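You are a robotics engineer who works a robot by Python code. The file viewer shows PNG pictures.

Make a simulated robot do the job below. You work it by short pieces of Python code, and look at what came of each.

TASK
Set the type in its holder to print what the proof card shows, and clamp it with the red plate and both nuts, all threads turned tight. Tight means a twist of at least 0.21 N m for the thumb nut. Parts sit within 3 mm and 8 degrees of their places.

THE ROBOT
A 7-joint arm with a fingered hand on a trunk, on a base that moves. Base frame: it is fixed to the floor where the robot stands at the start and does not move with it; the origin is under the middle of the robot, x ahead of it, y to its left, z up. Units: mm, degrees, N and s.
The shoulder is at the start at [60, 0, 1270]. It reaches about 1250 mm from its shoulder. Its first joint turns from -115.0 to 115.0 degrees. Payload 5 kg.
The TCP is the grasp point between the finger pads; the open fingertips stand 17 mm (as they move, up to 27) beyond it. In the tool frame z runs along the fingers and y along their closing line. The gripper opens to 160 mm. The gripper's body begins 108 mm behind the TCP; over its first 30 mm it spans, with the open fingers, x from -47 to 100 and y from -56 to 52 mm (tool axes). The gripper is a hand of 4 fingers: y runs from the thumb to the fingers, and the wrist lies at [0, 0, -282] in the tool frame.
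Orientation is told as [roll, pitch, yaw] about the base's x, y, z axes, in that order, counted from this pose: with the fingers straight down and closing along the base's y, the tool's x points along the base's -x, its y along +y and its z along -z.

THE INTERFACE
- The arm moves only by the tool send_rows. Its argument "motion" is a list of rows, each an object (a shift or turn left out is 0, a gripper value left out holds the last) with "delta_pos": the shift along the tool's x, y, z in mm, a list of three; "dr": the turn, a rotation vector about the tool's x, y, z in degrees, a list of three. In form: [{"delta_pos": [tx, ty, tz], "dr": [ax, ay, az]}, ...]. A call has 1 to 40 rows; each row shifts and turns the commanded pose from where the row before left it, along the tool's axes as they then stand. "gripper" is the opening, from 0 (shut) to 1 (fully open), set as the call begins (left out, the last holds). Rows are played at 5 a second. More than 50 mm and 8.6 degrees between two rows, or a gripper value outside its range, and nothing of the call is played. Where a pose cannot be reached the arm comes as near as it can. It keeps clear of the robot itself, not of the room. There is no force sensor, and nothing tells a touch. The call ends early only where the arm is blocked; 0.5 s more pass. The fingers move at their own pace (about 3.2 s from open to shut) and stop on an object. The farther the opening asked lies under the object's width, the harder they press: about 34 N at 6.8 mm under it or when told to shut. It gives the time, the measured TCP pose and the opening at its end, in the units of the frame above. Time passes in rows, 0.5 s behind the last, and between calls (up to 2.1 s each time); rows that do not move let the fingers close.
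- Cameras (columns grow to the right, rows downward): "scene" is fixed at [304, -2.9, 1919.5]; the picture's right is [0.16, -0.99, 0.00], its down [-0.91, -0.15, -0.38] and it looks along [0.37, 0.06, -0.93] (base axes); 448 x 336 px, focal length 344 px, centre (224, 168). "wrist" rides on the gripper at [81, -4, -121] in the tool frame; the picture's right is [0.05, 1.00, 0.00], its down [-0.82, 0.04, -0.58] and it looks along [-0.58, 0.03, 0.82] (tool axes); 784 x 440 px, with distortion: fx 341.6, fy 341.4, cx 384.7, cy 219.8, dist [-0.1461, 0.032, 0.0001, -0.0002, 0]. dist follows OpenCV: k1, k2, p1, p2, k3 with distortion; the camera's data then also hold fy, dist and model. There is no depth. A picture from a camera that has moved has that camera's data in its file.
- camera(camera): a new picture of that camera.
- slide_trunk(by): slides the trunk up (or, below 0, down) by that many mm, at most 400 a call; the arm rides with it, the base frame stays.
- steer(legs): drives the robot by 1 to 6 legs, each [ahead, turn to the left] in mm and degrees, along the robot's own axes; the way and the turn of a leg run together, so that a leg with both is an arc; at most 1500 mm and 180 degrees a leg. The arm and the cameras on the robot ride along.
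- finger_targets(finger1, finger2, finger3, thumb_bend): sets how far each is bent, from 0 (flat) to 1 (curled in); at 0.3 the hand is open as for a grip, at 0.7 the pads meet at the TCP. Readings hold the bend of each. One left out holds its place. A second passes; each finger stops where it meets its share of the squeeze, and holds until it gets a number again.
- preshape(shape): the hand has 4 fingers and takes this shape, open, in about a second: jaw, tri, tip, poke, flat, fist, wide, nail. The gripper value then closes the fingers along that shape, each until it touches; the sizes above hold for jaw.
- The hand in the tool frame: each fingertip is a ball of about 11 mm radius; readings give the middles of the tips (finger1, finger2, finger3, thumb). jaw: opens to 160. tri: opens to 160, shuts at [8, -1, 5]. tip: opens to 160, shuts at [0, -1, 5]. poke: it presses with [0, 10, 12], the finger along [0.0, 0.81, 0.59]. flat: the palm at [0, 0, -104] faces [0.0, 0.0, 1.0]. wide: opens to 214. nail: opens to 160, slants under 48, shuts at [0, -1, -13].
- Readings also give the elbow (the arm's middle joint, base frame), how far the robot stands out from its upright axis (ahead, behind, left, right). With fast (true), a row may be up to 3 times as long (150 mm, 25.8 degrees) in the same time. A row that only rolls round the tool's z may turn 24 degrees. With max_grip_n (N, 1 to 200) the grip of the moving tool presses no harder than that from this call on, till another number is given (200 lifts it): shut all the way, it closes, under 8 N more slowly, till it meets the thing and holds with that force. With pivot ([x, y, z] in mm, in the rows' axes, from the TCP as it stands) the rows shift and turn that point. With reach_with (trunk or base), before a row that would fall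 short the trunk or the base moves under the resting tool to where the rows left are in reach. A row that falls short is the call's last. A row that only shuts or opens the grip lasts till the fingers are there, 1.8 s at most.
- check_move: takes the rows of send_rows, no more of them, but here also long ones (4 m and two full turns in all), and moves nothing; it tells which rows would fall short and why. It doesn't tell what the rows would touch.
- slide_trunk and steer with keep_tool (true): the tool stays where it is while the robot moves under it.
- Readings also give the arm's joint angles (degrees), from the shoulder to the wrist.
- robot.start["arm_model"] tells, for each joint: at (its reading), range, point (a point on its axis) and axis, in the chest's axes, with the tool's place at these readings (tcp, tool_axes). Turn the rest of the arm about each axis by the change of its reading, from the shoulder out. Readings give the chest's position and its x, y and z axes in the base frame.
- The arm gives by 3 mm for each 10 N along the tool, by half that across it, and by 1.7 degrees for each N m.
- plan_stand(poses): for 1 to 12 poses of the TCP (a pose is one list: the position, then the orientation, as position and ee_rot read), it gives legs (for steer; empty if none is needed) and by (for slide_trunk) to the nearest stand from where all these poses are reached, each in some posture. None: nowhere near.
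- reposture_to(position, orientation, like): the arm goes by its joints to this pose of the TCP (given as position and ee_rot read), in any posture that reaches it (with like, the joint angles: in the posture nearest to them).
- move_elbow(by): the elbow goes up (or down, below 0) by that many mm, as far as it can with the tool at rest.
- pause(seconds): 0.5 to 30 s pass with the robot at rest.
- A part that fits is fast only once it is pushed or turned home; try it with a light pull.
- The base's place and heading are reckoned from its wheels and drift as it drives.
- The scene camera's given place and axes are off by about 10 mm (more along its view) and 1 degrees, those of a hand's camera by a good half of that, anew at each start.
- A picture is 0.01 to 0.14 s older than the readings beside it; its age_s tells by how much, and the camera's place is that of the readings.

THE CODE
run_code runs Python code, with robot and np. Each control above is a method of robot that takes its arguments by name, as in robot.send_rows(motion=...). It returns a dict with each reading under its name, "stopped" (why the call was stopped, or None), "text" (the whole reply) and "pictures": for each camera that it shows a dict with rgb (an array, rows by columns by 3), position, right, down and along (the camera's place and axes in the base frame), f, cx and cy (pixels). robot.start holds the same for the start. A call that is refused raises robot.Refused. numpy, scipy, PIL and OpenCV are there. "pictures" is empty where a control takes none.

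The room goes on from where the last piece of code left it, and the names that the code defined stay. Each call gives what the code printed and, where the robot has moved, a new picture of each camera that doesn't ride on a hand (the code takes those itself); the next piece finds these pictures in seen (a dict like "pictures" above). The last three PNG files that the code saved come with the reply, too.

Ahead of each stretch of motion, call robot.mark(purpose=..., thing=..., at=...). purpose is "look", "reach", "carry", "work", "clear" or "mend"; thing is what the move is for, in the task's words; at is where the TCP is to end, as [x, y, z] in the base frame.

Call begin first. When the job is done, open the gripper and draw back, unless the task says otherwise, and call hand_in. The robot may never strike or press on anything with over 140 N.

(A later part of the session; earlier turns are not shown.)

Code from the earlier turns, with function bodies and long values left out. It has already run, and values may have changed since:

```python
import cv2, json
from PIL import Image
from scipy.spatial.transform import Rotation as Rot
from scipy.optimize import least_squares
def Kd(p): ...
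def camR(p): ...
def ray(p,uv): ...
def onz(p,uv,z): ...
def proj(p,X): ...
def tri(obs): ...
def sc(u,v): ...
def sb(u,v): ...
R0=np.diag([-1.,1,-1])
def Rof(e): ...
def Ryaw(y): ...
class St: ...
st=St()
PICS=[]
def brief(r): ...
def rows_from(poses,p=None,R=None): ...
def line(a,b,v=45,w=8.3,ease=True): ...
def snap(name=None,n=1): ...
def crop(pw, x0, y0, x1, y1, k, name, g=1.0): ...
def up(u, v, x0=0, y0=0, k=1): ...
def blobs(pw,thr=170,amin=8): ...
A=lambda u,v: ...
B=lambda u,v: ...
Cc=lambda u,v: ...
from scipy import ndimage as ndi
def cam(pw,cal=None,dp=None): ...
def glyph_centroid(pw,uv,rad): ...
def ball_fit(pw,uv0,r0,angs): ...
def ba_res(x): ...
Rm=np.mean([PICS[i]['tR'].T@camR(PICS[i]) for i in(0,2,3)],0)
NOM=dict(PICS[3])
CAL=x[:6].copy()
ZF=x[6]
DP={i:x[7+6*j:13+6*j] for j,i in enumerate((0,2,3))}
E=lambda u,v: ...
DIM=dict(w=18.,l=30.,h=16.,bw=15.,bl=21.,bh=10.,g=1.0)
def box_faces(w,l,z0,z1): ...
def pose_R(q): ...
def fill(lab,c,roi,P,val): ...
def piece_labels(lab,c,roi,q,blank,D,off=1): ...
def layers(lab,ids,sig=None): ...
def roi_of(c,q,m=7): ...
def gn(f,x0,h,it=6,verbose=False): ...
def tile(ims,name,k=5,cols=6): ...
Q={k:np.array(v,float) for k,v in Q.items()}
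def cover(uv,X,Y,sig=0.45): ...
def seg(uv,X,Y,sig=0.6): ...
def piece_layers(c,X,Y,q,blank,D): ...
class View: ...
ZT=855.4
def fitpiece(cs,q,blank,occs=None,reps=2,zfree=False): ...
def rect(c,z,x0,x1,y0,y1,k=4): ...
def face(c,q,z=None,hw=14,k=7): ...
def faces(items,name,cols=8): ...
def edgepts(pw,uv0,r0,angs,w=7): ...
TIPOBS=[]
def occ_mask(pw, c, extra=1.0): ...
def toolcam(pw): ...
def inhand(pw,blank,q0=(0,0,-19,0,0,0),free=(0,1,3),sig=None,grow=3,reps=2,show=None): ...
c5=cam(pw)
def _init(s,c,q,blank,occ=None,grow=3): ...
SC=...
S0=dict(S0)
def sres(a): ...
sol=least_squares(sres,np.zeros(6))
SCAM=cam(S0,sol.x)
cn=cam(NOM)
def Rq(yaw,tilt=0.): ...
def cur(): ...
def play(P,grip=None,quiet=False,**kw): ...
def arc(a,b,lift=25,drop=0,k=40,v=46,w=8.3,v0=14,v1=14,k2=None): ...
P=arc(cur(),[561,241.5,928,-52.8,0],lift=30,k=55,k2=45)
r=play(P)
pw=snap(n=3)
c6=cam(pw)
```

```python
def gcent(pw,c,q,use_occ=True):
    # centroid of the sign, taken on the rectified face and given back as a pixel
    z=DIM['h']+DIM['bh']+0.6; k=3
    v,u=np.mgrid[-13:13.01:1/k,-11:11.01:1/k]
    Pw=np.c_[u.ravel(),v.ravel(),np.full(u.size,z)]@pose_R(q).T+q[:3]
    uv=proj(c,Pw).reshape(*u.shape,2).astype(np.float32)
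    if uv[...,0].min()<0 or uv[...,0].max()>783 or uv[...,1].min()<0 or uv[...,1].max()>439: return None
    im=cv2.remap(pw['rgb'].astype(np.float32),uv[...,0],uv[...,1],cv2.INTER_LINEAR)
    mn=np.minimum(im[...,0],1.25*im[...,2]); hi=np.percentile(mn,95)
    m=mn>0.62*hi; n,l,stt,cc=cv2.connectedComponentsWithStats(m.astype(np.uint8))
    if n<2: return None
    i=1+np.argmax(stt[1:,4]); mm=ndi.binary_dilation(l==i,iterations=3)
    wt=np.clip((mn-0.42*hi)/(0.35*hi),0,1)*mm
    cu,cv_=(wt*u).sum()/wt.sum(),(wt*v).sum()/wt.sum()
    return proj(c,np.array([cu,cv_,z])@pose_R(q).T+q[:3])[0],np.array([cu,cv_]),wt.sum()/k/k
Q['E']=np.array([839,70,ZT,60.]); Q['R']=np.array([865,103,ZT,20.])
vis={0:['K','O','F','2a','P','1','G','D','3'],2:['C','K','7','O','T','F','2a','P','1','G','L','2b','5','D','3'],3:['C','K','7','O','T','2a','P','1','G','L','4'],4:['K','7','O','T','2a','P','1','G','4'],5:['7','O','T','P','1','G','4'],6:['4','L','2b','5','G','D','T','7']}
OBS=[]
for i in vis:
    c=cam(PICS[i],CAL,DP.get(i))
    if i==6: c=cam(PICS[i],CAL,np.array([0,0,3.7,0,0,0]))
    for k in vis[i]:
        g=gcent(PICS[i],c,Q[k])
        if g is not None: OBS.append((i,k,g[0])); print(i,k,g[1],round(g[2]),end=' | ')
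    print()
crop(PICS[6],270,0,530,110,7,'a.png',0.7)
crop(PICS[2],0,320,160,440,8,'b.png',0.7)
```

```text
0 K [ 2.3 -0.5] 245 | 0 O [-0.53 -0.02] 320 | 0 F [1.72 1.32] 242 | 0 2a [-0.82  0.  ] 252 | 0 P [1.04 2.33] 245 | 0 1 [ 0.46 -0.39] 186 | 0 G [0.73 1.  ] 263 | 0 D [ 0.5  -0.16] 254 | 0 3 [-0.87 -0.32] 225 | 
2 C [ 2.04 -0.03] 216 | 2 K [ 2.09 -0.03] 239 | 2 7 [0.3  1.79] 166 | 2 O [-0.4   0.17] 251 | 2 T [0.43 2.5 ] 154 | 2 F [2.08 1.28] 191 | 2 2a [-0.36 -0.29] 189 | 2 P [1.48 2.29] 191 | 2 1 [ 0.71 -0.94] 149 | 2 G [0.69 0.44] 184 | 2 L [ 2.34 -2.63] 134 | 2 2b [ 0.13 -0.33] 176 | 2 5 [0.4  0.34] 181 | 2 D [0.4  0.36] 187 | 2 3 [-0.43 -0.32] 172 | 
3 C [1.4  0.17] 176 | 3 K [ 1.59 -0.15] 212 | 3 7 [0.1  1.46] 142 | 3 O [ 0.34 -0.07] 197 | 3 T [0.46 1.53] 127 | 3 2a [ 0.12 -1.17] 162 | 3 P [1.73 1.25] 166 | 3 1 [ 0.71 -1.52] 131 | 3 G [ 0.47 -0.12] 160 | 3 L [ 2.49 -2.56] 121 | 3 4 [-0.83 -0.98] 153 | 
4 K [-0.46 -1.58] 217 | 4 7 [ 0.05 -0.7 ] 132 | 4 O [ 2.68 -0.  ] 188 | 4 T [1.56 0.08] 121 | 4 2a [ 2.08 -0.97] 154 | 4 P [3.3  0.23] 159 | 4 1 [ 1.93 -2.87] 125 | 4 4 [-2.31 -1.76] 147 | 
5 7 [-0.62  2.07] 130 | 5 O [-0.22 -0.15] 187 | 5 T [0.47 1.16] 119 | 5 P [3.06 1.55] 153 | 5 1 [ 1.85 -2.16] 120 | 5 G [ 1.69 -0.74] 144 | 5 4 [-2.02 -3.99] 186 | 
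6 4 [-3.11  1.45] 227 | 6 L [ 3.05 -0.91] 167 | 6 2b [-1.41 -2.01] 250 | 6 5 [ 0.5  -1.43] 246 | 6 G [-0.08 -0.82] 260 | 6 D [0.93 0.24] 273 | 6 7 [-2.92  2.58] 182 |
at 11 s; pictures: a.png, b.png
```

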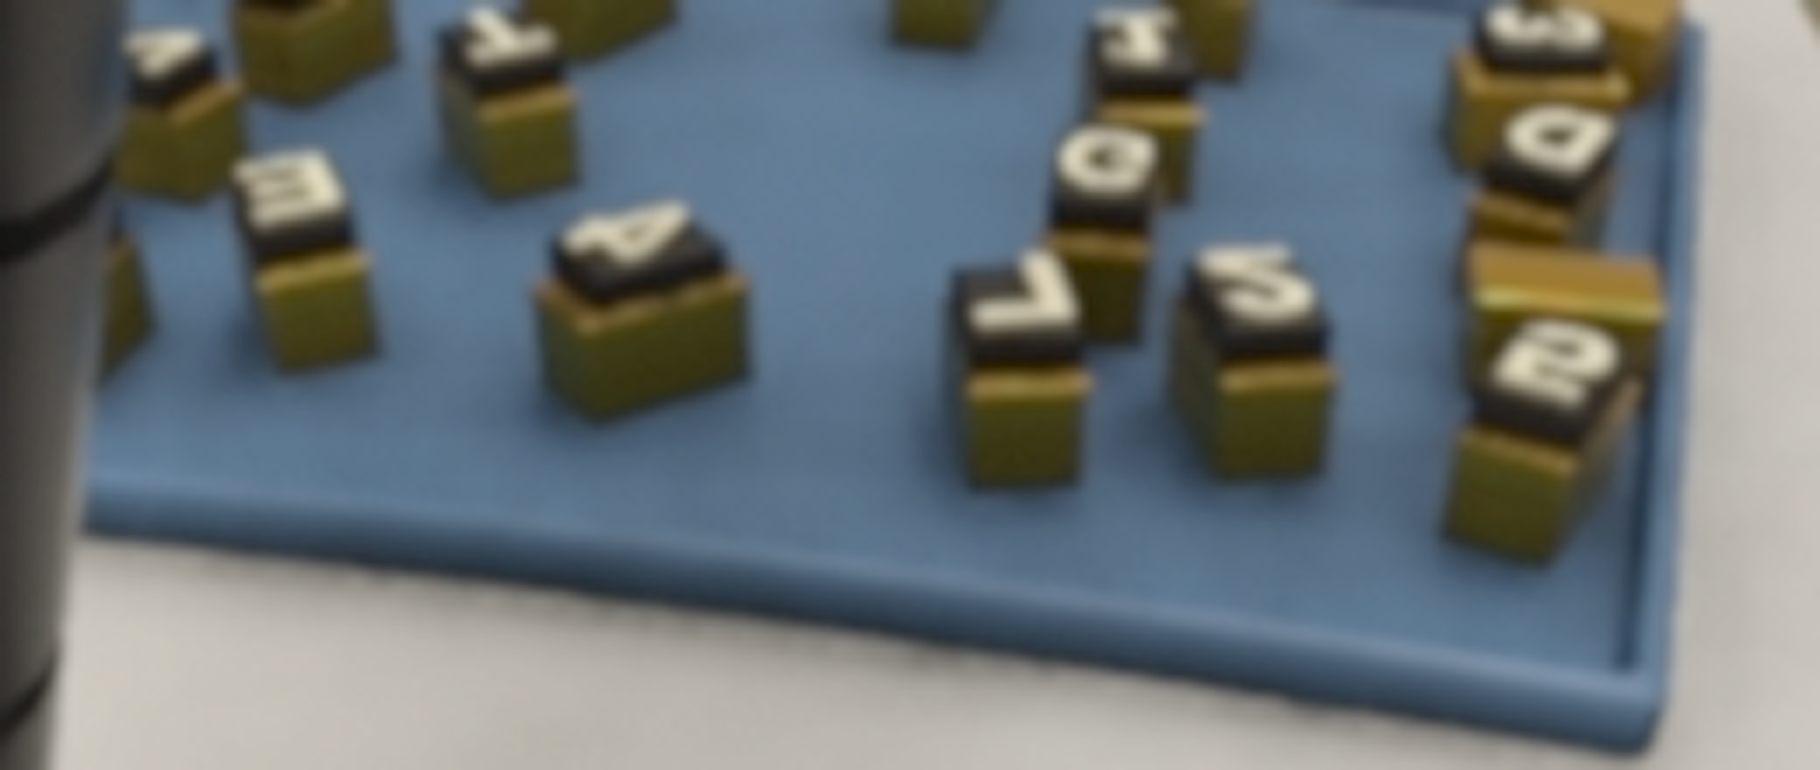

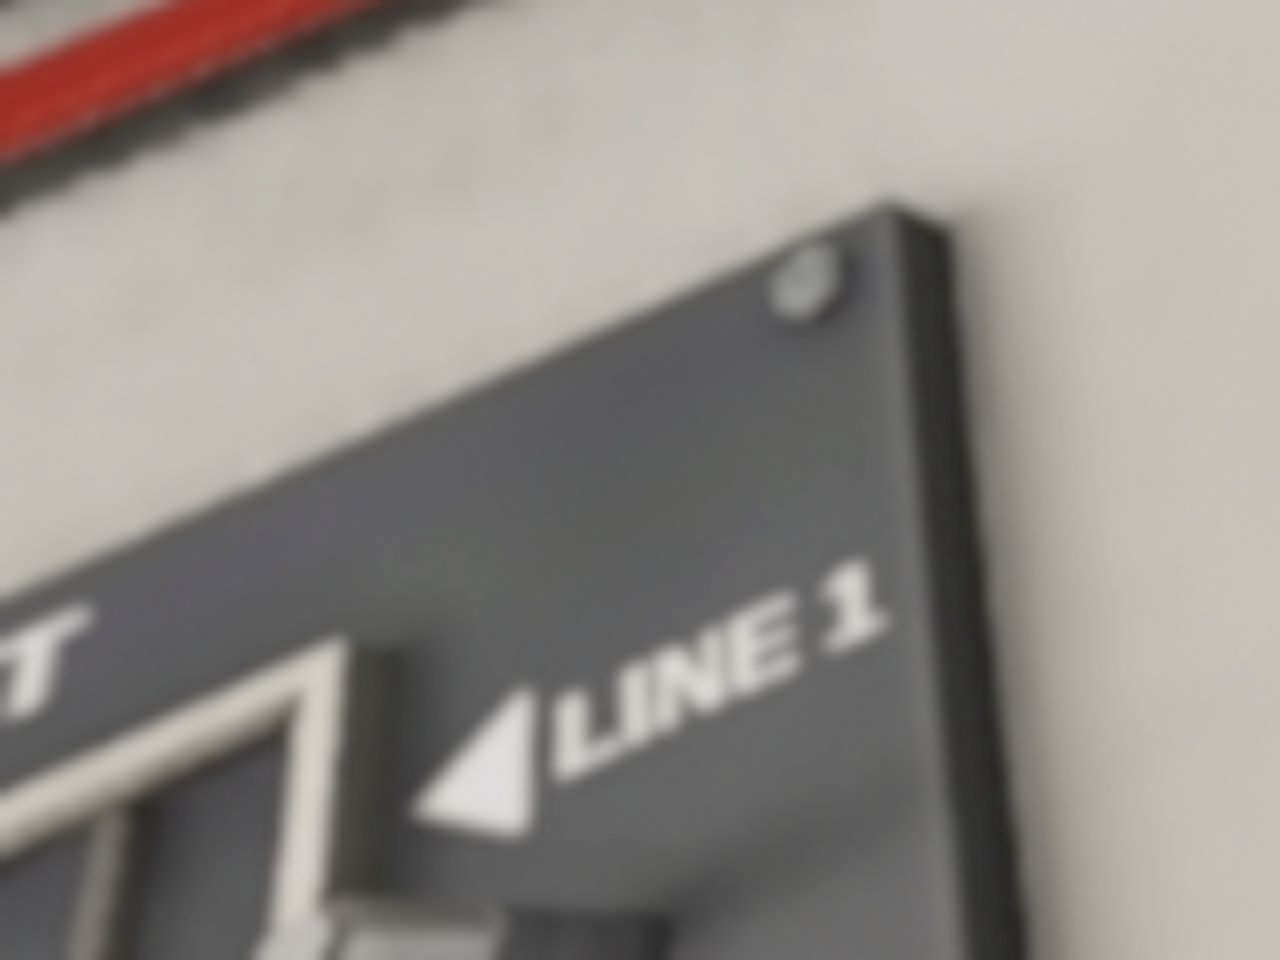

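```python
MOUNT0=(np.array([81,-4,-121.]),np.linalg.svd(Rm)[0]@np.linalg.svd(Rm)[2])
def cam_at(pw,tp,tR,cal=None):
    cal=CAL if cal is None else cal
    Rc=tR@MOUNT0[1]; pos=tp+tR@MOUNT0[0]+Rc@cal[:3]; Rn=Rc@Rot.from_rotvec(cal[3:6],degrees=True).as_matrix()
    q=dict(pw); q.update(position=pos,right=Rn[:,0],down=Rn[:,1],along=Rn[:,2],Tp=tp,TR=tR); return q
def cmdpose(pw):
    c=pw['cmd']; return c[:3],Rq(c[3],c[4] if len(c)>4 else 0)
def meas(pw):
    U,_,Vt=np.linalg.svd(camR(pw)); Rc=U@Vt; tR=Rc@MOUNT0[1].T
    return pw['position']-tR@MOUNT0[0],tR
def camd(pw,d,cal=None):
    p0,Rc=cmdpose(pw); return cam_at(pw,p0+d[:3],Rot.from_rotvec(d[3:],degrees=True).as_matrix()@Rc,cal)
def devs(pw):
    p0,Rc=cmdpose(pw); pm,Rm_=meas(pw)
    return np.r_[pw['tp']-p0,Rot.from_matrix(pw['tR']@Rc.T).as_rotvec(degrees=True)],np.r_[pm-p0,Rot.from_matrix(Rm_@Rc.T).as_rotvec(degrees=True)]
def prior(pw,d):
    a,b=pw.setdefault('devs',None) or devs(pw); pw['devs']=(a,b)
    return np.r_[(d[:3]-a[:3])/1.0,(d[:3]-b[:3])/1.0,(d[3:]-b[3:])/0.12,d[:3]/1.5,d[3:]/0.4]
TIPO=[(i,j,P[[k for k in range(len(P)) if k not in {(0,1):(4,5,6),(3,3):(0,1,2)}.get((i,j),())]]) for i,j,P in TIPOBS if (i,j) not in((0,0),(0,2))]
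OBS=[o for o in OBS if (o[0],o[1]) not in((5,'4'),(6,'7'))]
names=sorted({o[1] for o in OBS}); ids=[0,2,3,4,5,6]
EX={'hfr':[(2,up(888,200,0,320,8)),(6,up(694,385,0,0,2)),(0,np.array([692,135.]))],'screw':[(2,up(800,285,0,320,8)),(6,up(716,398,0,0,2))],'tc':[(3,up(1551,741,0,0,2)),(2,up(1265,603,0,0,2)),(0,np.array([333,191.]))]}
def ba2(x):
    cal=x[:6]; z=x[6]; n=7+6*len(ids); D=x[7:n].reshape(-1,6); XY=x[n:n+2*len(names)].reshape(-1,2); X3=x[n+2*len(names):].reshape(-1,3)
    cs={i:camd(PICS[i],D[j],cal) for j,i in enumerate(ids)}
    r=[(proj(cs[i],np.r_[XY[names.index(k)],z])[0]-c)/0.45 for i,k,c in OBS]
    for j,k in enumerate(EX): r+=[(proj(cs[i],X3[j])[0]-uv)/1.0 for i,uv in EX[k]]
    r+=[cal[:3]/4,cal[3:]/0.6]+[prior(PICS[i],D[j]) for j,i in enumerate(ids)]
    c0=cam_at(NOM,np.zeros(3),np.eye(3),cal)
    for i,j,P in TIPO: r.append((np.linalg.norm(np.cross(ray(c0,P),PICS[i]['tips'][j]-c0['position']),axis=1)-(12.4 if j==3 else 9.9))/1.5)
    return np.concatenate(r)
x0=np.r_[CAL,ZF,np.zeros(6*len(ids)),np.concatenate([Q[k][:2] for k in names]),645,210,860,635,210,862,780,-338,850]
sol=least_squares(ba2,x0,loss='soft_l1',f_scale=2); x=sol.x; sd=np.sqrt(np.diag(np.linalg.inv(sol.jac.T@sol.jac)))
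print('cal',x[:6],sd[:6],'z',x[6],sd[6],'rms',sol.fun[:2*len(OBS)].std()*.45,x[-9:])
for j,i in enumerate(ids): print(i,x[7+6*j:13+6*j],'read',PICS[i]['devs'][0],'cam',PICS[i]['devs'][1])
```

```text
cal [ 5.71  1.2   3.82 -0.52 -0.54  0.25] [0.41 0.46 0.78 0.13 0.12 0.14] z 880.7595970420174 0.8693073234244874 rms 0.09901750980126196 [ 644.08  207.97  862.6   631.2   209.84  867.43  783.86 -340.02  848.77]
0 [ 0.78  0.47 -0.12  0.03 -0.08 -0.03] read [0.  0.  0.  0.1 0.  0. ] cam [ 1.46  1.42 -0.49  0.05 -0.08  0.01]
2 [ 0.1   0.71 -1.24 -0.1  -0.19  0.06] read [-0.2   1.6  -1.3  -0.18 -0.22  0.1 ] cam [ 1.31  1.03 -1.66 -0.11 -0.19  0.08]
3 [-0.62  0.44 -0.51  0.13  0.19 -0.28] read [-1.1  -0.6  -1.3   0.18  0.13 -0.3 ] cam [-0.43  0.56  0.3   0.15  0.17 -0.29]
4 [ 0.95  0.36 -0.2   0.06  0.16  0.25] read [ 0.4  -0.2   0.1   0.18  0.22  0.3 ] cam [1.96 1.05 0.21 0.04 0.14 0.3 ]
5 [ 0.66  1.06 -0.05  0.1   0.11  0.3 ] read [0.3  0.6  0.1  0.18 0.22 0.3 ] cam [ 1.33  1.98 -1.09  0.09  0.15  0.32]
6 [ 1.66  0.84  0.63 -0.07 -0.12 -0.01] read [ 1.6   0.9   1.8  -0.02 -0.14  0.  ] cam [ 2.15  1.21 -0.32 -0.05 -0.13 -0.09]
at 11 s; pictures: none, as the robot has not moved
```

```python
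CAL=x[:6].copy(); ZF=x[6]; ZT=ZF-24.7
DD={i:x[7+6*j:13+6*j].copy() for j,i in enumerate(ids)}
GL={k:np.r_[xy,ZF] for k,xy in zip(names,x[7+6*len(ids):7+6*len(ids)+2*len(names)].reshape(-1,2))}
C_={i:camd(PICS[i],DD[i]) for i in ids}
def toolcam(pw): return cam_at(pw,np.zeros(3),Rq(0,pw['cmd'][4] if len(pw['cmd'])>4 else 0))
H=np.array([485.,290.,862.,-52.8])
def h2w(P,H_=None):
    H_=H if H_ is None else H_; return np.atleast_2d(P)@pose_R(H_).T+H_[:3]
def w2h(P,H_=None):
    H_=H if H_ is None else H_; return (np.atleast_2d(P)-H_[:3])@pose_R(H_)
def hrect(c,z,x0,x1,y0,y1,k=6):
    Yg,Xg=np.meshgrid(np.arange(y1,y0,-1/k),np.arange(x0,x1,1/k),indexing='ij')
    uv=proj(c,h2w(np.c_[Xg.ravel(),Yg.ravel(),np.full(Xg.size,z)])).reshape(*Xg.shape,2).astype(np.float32)
    return cv2.remap(c['rgb'],uv[...,0],uv[...,1],cv2.INTER_CUBIC)
try:
    import matplotlib; matplotlib.use('Agg'); import matplotlib.pyplot as plt; print('mpl')
except Exception as e: print(e)
print(w2h(C_[6]['position']),w2h(C_[2]['position']),w2h(C_[0]['position']))
b2=lambda u,v: up(u,v,0,320,8); a6=lambda u,v: up(u,v,350,240,7); a0=lambda u,v: up(u,v,0,210,6)
for n,o in [('r1 nr outer top',[(C_[6],a6(748,172)),(C_[0],a0(300,925))]),('r2 fr outer top',[(C_[6],a6(922,180)),(C_[0],a0(303,982))]),('r2 nr outer top',[(C_[6],a6(1402,184)),(C_[0],a0(315,1163))]),('r1 fr outer',[(C_[2],b2(348,632)),(C_[0],a0(291,771))]),('tri2 tip',[(C_[6],a6(1132,193)),(C_[0],a0(343,1066))]),('tri1 tip',[(C_[2],b2(410,813)),(C_[0],a0(335,842))]),('1 foot',[(C_[2],b2(853,600)),(C_[6],up(840,402,0,0,2)),(C_[0],a0(535,740))])]:
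    X,e=tri(o); print(n,w2h(X),e)
im=hrect(C_[6],8,0,130,-70,70,10); Image.fromarray((255*(im/255)**.7).astype(np.uint8)).save('a.png')
```

```text
No module named 'matplotlib'
[[  6.53  34.82 185.04]] [[ 383.72 -132.02  330.09]] [[ 453.36 -324.79  447.35]]
r1 nr outer top [[102.36   4.41   9.89]] [0.1, 0.1]
r2 fr outer top [[102.29 -10.11   9.75]] [0.1, 0.1]
r2 nr outer top [[103.05 -52.62   9.13]] [0.6, 0.6]
r1 fr outer [[101.41  46.39   9.8 ]] [0.2, 0.2]
tri2 tip [[104.83 -30.54   3.33]] [0.3, 0.3]
tri1 tip [[109.8   21.8    9.19]] [0.5, 0.5]
1 foot [[154.65  25.86   2.58]] [0.5, 0.1, 0.4]
at 11 s; pictures: a.png
```

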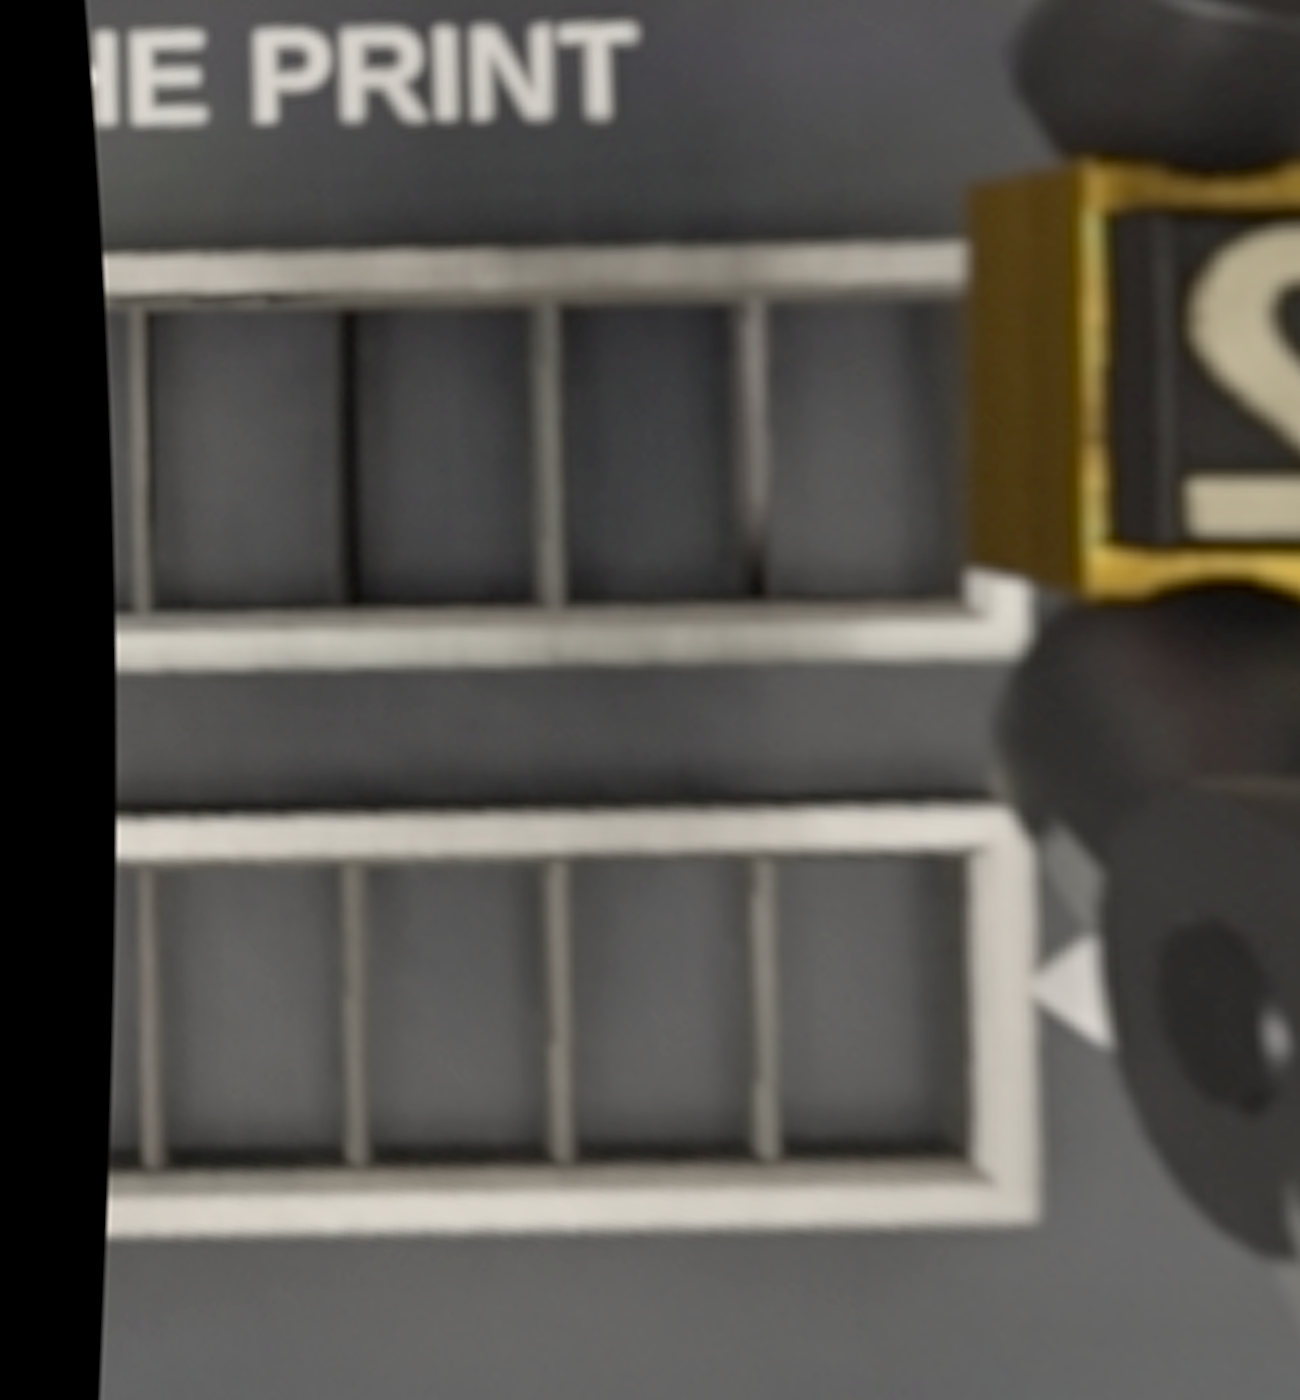

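```python
HD=dict(S=55.8,Wo=41.9,Lo=98.6,p=20.75,zd=3.8)
H=np.r_[h2w([4.2,-4.4,0])[0,:2],871.7,-51.85]
PLACED={}
def sphere_hull(m,c,P,rad):
    pts=[]
    for X,r_ in zip(P,rad):
        v=X-c['position']; v/=np.linalg.norm(v); a=np.cross(v,[1,0.1,0.2]); a/=np.linalg.norm(a); b=np.cross(v,a); t=np.linspace(0,2*np.pi,24)[:,None]
        pts.append(proj(c,X+r_*(np.cos(t)*a+np.sin(t)*b)))
    cv2.fillConvexPoly(m,cv2.convexHull(np.clip(np.vstack(pts),-2000,2000).astype(np.int32)),1)
def hand_mask(pw,ex=2):
    m=np.zeros((440,784),np.uint8); cn=cam_at(NOM,np.zeros(3),np.eye(3)); T=pw['tips']
    for t,r0,j1,j2,j3 in((T[1],10.5,[0,20,-20],[0,34,-59],[0,28,-100]),(T[3],12.7,[0,-11,-20],[0,-35,-55],[0,-35,-100])):
        sphere_hull(m,cn,[t,t+j1],[r0+ex,17+ex]); sphere_hull(m,cn,[t+j1,t+j2],[17+ex,20+ex]); sphere_hull(m,cn,[t+j2,t+j3],[20+ex,20+ex])
    for t in(T[0],T[2]):
        b=np.array([t[0],45,-100]); mid=0.7*t+0.3*b+[0,8,0]; sphere_hull(m,cn,[t,mid],[13+ex,20+ex]); sphere_hull(m,cn,[mid,0.25*t+0.75*b],[20+ex,20+ex])
    return m
def piece_mask(m,c,q,blank,ex=1.2):
    for F in [box_faces(DIM['w']+2*ex,DIM['l']+2*ex,0,DIM['h']+ex)]+([] if blank else [box_faces(DIM['bw']+2*ex,DIM['bl']+2*ex,DIM['h'],DIM['h']+DIM['bh']+1+ex)]):
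        P=np.concatenate([f[0] for f in F])@pose_R(q).T+q[:3]
        if np.min((P-c['position'])@c['along'])>30:
            nn=(P-c['position'])@camR(c)
            if np.max(np.linalg.norm(nn[:,:2],axis=1)/nn[:,2])<2: cv2.fillConvexPoly(m,cv2.convexHull(np.round(proj(c,P)).astype(np.int32)),1)
def pocket(l,k,z=-8.): return np.r_[h2w([(5-k)*HD['p'],HD['S']/2*(1 if l==1 else -1),z])[0],H[3]]
def feat_xyz(F,D):
    # F rows: type,a,b,t
    F=np.asarray(F,float); ty,a,b,t=F.T; P=np.zeros((len(F),3))
    m=ty==0; P[m,0]=t[m]; P[m,1]=a[m]*D['S']/2+b[m]*D['Wo']/2
    m=ty==1; P[m,0]=b[m]*D['Lo']; P[m,1]=a[m]*D['S']/2+t[m]
    m=ty==2; P[m,0]=(b[m]-4.5)*D['p']; P[m,1]=a[m]*D['S']/2+t[m]; P[m,2]=-D['zd']
    return P
FE=np.array([(0,a,b,t) for a in(1,-1) for b in(1,-1) for t in np.arange(-93,94,3.)]+[(1,a,b,t) for a in(1,-1) for b in(1,-1) for t in np.arange(-17,18,2.)]+[(2,a,b,t) for a in(1,-1) for b in range(1,9) for t in np.arange(-11,12,3.)])
def holder_meas(pw,c,held=None,w=1.6):
    m=hand_mask(pw)
    if held is not None: piece_mask(m,toolcam(pw),held[0],held[1])
    for (l,k),nm in pw.setdefault('placed',dict(PLACED)).items(): piece_mask(m,c,pocket(l,k),nm[0]=='b')
    g=pw['rgb'].astype(np.float32).mean(2); P=feat_xyz(FE,HD); N=np.zeros_like(P); N[FE[:,0]==0,1]=FE[FE[:,0]==0,2]; N[FE[:,0]==1,0]=FE[FE[:,0]==1,2]; N[FE[:,0]==2,0]=1
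    Tn=np.c_[-N[:,1],N[:,0],N[:,2]]; ts=np.arange(-w-1.2,w+1.21,.1); out=[]
    nn=(h2w(P)-c['position'])@camR(c); okv=(nn[:,2]>30)&(np.linalg.norm(nn[:,:2],axis=1)<1.5*nn[:,2])
    for i in np.where(okv)[0]:
        uv=np.stack([proj(c,h2w(P[i]+ts[:,None]*N[i]+s_*Tn[i])) for s_ in(-.8,0,.8)])
        if uv[...,0].min()<1 or uv[...,0].max()>782 or uv[...,1].min()<1 or uv[...,1].max()>438: continue
        mid=uv[1,len(ts)//2-12:len(ts)//2+13]
        if m[np.round(mid[:,1]).astype(int),np.round(mid[:,0]).astype(int)].any(): continue
        v=ndi.map_coordinates(g,[uv[...,1],uv[...,0]],order=1).mean(0)
        if FE[i,0]<2: sc_=-ndi.gaussian_filter1d(v,3,order=1)*10; th=22
        else: sc_=-ndi.gaussian_filter1d(v,6,order=2)*100; th=12
        k=12+np.argmax(sc_[12:-12])
        if sc_[k]<th or k in(12,len(ts)-13): continue
        dk=0.5*(sc_[k-1]-sc_[k+1])/(sc_[k-1]-2*sc_[k]+sc_[k+1])
        out.append(np.r_[FE[i],uv[1,k]+dk*(uv[1,k+1]-uv[1,k])])
    return np.array(out)
def holder_res(M,c,H_=None,D=None):
    D=D or HD; P=feat_xyz(M[:,:4],D); T=np.where((M[:,0]==0)[:,None],[1.,0,0],[0,1.,0])
    a=proj(c,h2w(P,H_)); b=proj(c,h2w(P+T,H_)); e=(b-a)/np.linalg.norm(b-a,axis=1)[:,None]; d=M[:,4:]-a
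    return d[:,0]*e[:,1]-d[:,1]*e[:,0]
def showM(pw,M,name,c=None):
    im=cv2.resize((255*(pw['rgb']/255)**.7).astype(np.uint8),None,fx=2,fy=2,interpolation=cv2.INTER_CUBIC)
    for m_ in M: cv2.circle(im,tuple(int(round(t*2+.5)) for t in m_[4:]),2,[(255,0,0),(0,255,0),(0,128,255)][int(m_[0])],-1)
    Image.fromarray(im[::-1,::-1]).save(name)
for i in(5,6): print(i,inhand(PICS[i],False,q0=(0,0,ZT-C_[5]['Tp'][2],0,0,0),grow=3 if i==5 else -1))
ih=inhand(PICS[6],False,q0=(0,0,ZT-C_[5]['Tp'][2],0,0,0),grow=-1)[0]
HM={}
for rep in range(2):
    HM[6]=holder_meas(PICS[6],C_[6],(ih,False)); HM[2]=holder_meas(PICS[2],C_[2]); HM[0]=holder_meas(PICS[0],C_[0],w=2.5)
    hk=list(HD); h0=np.array([HD[k] for k in hk])
    def f(a): return np.concatenate([holder_res(HM[i],C_[i],a[:4],dict(zip(hk,a[4:])))/(.5 if i==6 else 1.) for i in HM]+[(a[4:]-h0)/[2,2,1,1,3],[(a[6]-4.5*a[7]-4.8)/.3]])
    sol=least_squares(f,np.r_[H,h0],loss='soft_l1'); H=sol.x[:4]; HD.update(zip(hk,sol.x[4:])); print(sol.x,{i:(len(HM[i]),holder_res(HM[i],C_[i]).std().round(2)) for i in HM})
showM(PICS[6],HM[6],'a.png'); showM(PICS[0],HM[0],'b.png')
print(pocket(1,1))
```

```text
5 (array([  0.2 ,  -0.55, -18.39,   0.21,   0.  ,   0.  ]), np.float64(0.7326697282559317))
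6 (array([  0.13,   0.14, -18.39,   0.63,   0.  ,   0.  ]), np.float64(0.9213940068431011))
[484.12 284.29 872.11 -51.91  55.82  41.15  97.96  20.72   3.42] {6: (168, np.float64(0.42)), 2: (21, np.float64(0.29)), 0: (92, np.float64(0.38))}
[484.09 284.31 872.11 -51.9   55.82  41.15  97.98  20.73   3.36] {6: (167, np.float64(0.48)), 2: (21, np.float64(0.25)), 0: (93, np.float64(0.38))}
[557.22 236.28 864.11 -51.9 ]
at 11 s; pictures: a.png, b.png
```

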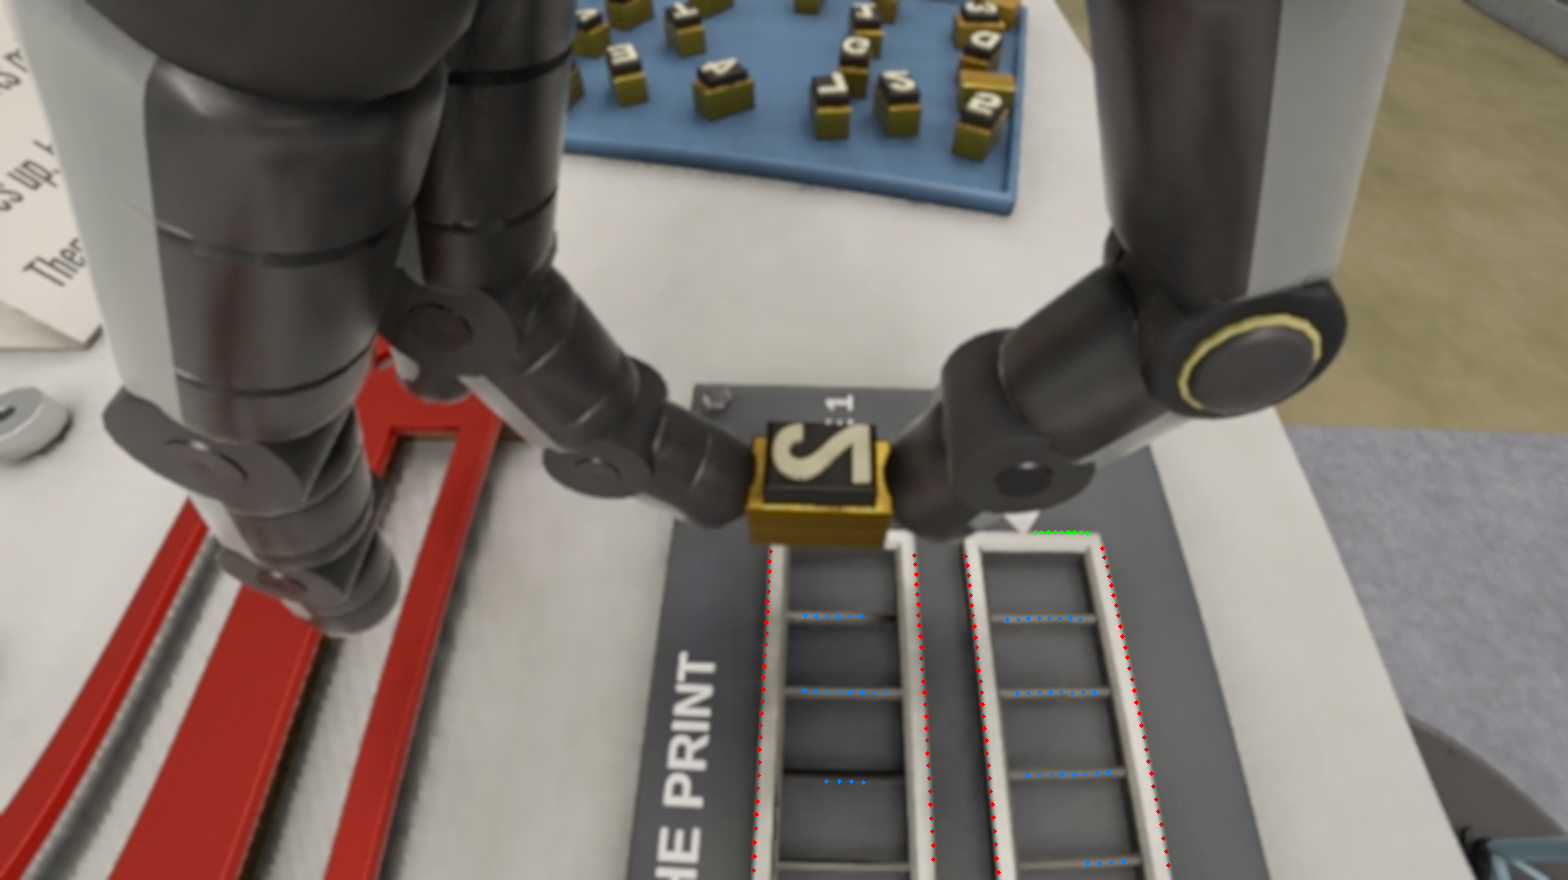

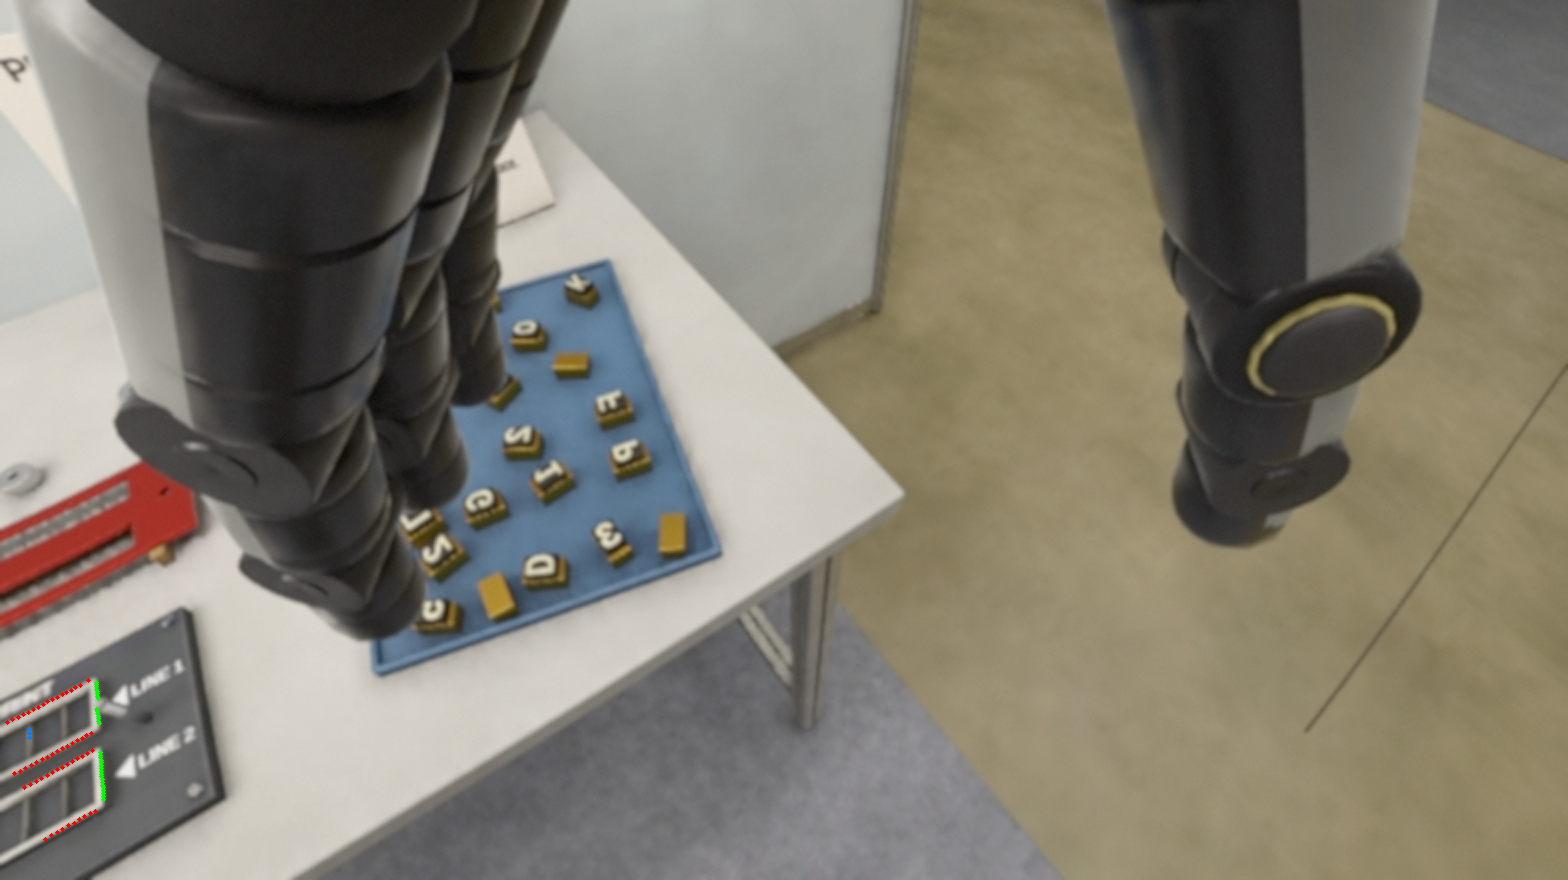

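```python
def localize(pw,held=None,d0=None,show=None):
    d=np.array(devs(pw)[0]*.5+devs(pw)[1]*.5) if d0 is None else np.array(d0,float)
    for rep,w in enumerate((2.2,1.2)):
        M=holder_meas(pw,camd(pw,d),held,w)
        sol=least_squares(lambda a:np.r_[holder_res(M,camd(pw,a))/.7,prior(pw,a)],d,loss='soft_l1'); d=sol.x
    sd=np.sqrt(np.diag(np.linalg.inv(sol.jac.T@sol.jac)))
    print('loc',d,'sd',sd[:3],'n',[int((M[:,0]==t).sum()) for t in range(3)],'mad',np.median(np.abs(holder_res(M,camd(pw,d)))).round(2),'read',devs(pw)[0][:3],'cam',devs(pw)[1][:3])
    if show: showM(pw,M,show)
    return d,M
def held_world(pw,d,ih):
    # pose of the held piece in the base frame
    c=camd(pw,d); Rw=c['TR']@Rq(0,pw['cmd'][4]).T
    Rp=Rw@pose_R(ih); return c['Tp']+Rw@ih[:3],Rp
def aim(pw,d,ih,l,k,zb):
    X,Rp=held_world(pw,d,ih); T=pocket(l,k); yaw=np.degrees(np.arctan2(-Rp[0,1],Rp[1,1]))
    e=np.r_[T[:2],zb]-X; dy=(T[3]-yaw+180)%360-180
    print('piece at',X,'err(holder axes)',-(e@pose_R(H))[:2],'yaw err',round(-dy,2),'lean',np.degrees(Rp[:,2]@pose_R(H))[:2])
    c=pw['cmd'].copy(); c[:3]+=e; c[3]+=dy; return c
ih=np.array([0.15,-0.4,-18.4,0.3,0,0])
tgt=aim(PICS[6],DD[6],ih,1,1,877.2)
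r=play(line(cur(),tgt,v=14)); 
pw=snap(n=3); crop(pw,250,160,620,440,4,'c.png',0.7)
d,M=localize(pw,(ih,False),show='a.png'); print(inhand(pw,False,q0=ih,grow=-1)); aim(pw,d,ih,1,1,868)
```

```text
piece at [562.47 241.95 910.23] err(holder axes) [-1.23  7.63] yaw err -0.61 lean [-0.13 -0.05]
t 12.1 pos [557.8, 237.8, 895.0] rot [0.0, 0.0, -52.2] w 27.1 stop None | cmd [555.75 235.82 894.97] -52.19 | j [-25.6, 43.2, -0.1, 119.5, 0.2, 17.2, -12.5]
pic 7
loc [ 1.85  1.19 -0.1  -0.05  0.01  0.07] sd [0.07 0.1  0.16] n [95, 0, 42] mad 0.08 read [2.05 1.98 0.03] cam [3.3  2.72 0.51]
(array([  0.15,   0.15, -18.4 ,   0.54,   0.  ,   0.  ]), np.float64(0.931370857166915))
piece at [557.37 236.63 876.47] err(holder axes) [-0.18  0.34] yaw err 0.08 lean [-0.03  0.03]
at 12 s; pictures: scene, c.png, a.png
```

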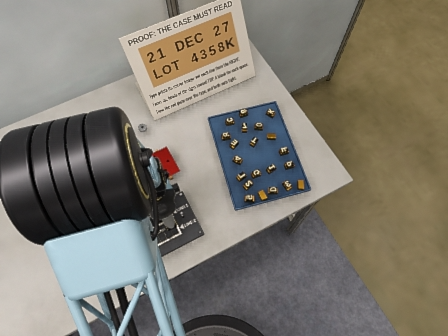

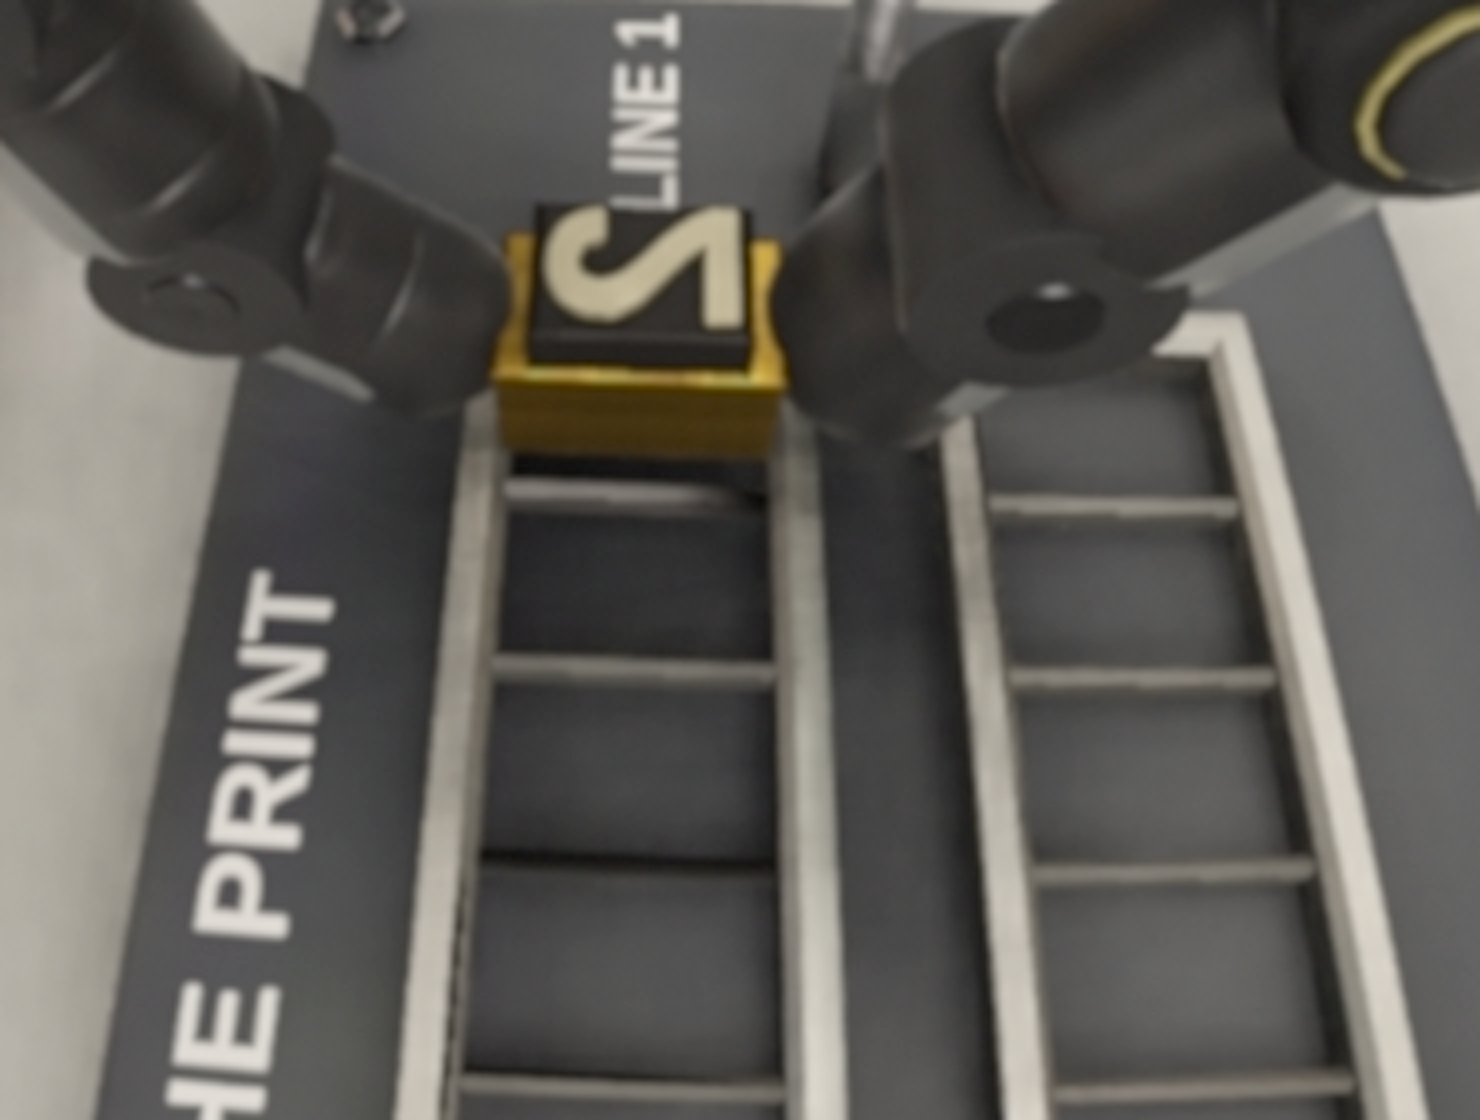

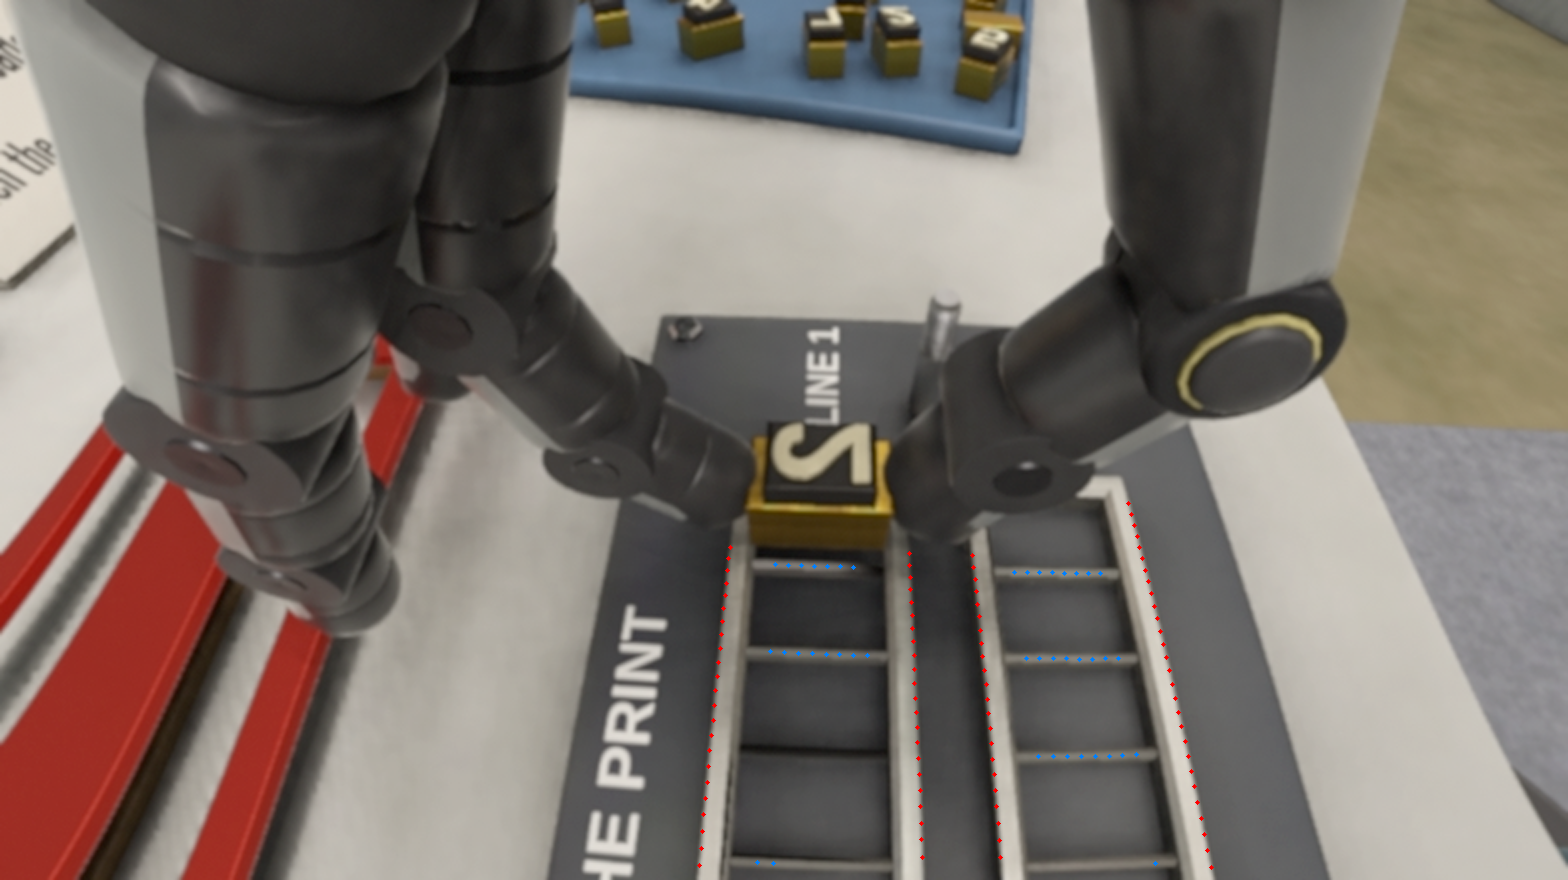

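```python
DD[7]=d; HM[7]=M
tgt=aim(pw,d,ih+[0,.15,0,0,0,0],1,1,869.8)
r=play(line(cur(),tgt,v=4,ease=False))
pw=snap(n=2); crop(pw,280,160,540,360,5,'a.png',0.7)
d,M=localize(pw,(ih,False)); print(inhand(pw,False,q0=ih,grow=-1)); aim(pw,d,ih,1,1,868); DD[8]=d; HM[8]=M
robot.mark(purpose='clear',thing='type 2',at=[float(v) for v in st.p])
r=play([cur()],grip=38/160); print(r['bend'],r['fingertips'])
PLACED[(1,1)]='2a'
pw=snap(n=2); crop(pw,280,160,540,360,5,'b.png',0.7)
```

```text
piece at [557.49 236.73 876.47] err(holder axes) [-0.18  0.49] yaw err 0.08 lean [-0.03  0.03]
t 13.0 pos [557.2, 237.1, 890.1] rot [0.1, 0.0, -52.2] w 27.3 stop None | cmd [555.47 235.38 888.3 ] -52.27 | j [-25.6, 43.7, -0.1, 119.7, 0.2, 16.5, -12.5]
pic 8
loc [ 0.56  0.69  1.39  0.01 -0.2   0.14] sd [0.06 0.09 0.16] n [93, 0, 43] mad 0.13 read [1.73 1.72 1.8 ] cam [1.42 1.94 0.27]
(array([  0.17,   0.03, -18.4 ,   0.24,   0.  ,   0.  ]), np.float64(0.8590903286351803))
piece at [555.87 235.71 871.29] err(holder axes) [-0.38 -1.41] yaw err 0.07 lean [-0.12 -0.16]
t 14.4 pos [556.5, 237.0, 889.8] rot [0.1, -0.1, -52.2] w 37.6 stop None | cmd [555.47 235.38 888.3 ] -52.27 | j [-25.6, 43.8, -0.1, 119.6, 0.2, 16.5, -12.4]
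[0.08, 0.61, 0.08, 0.61] [[29.4, 118.3, -8.8], [0.2, 29.4, 6.2], [-29.5, 118.3, -9.6], [0.2, -31.9, 4.4]]
pic 9
at 14 s; pictures: scene, a.png, b.png
```

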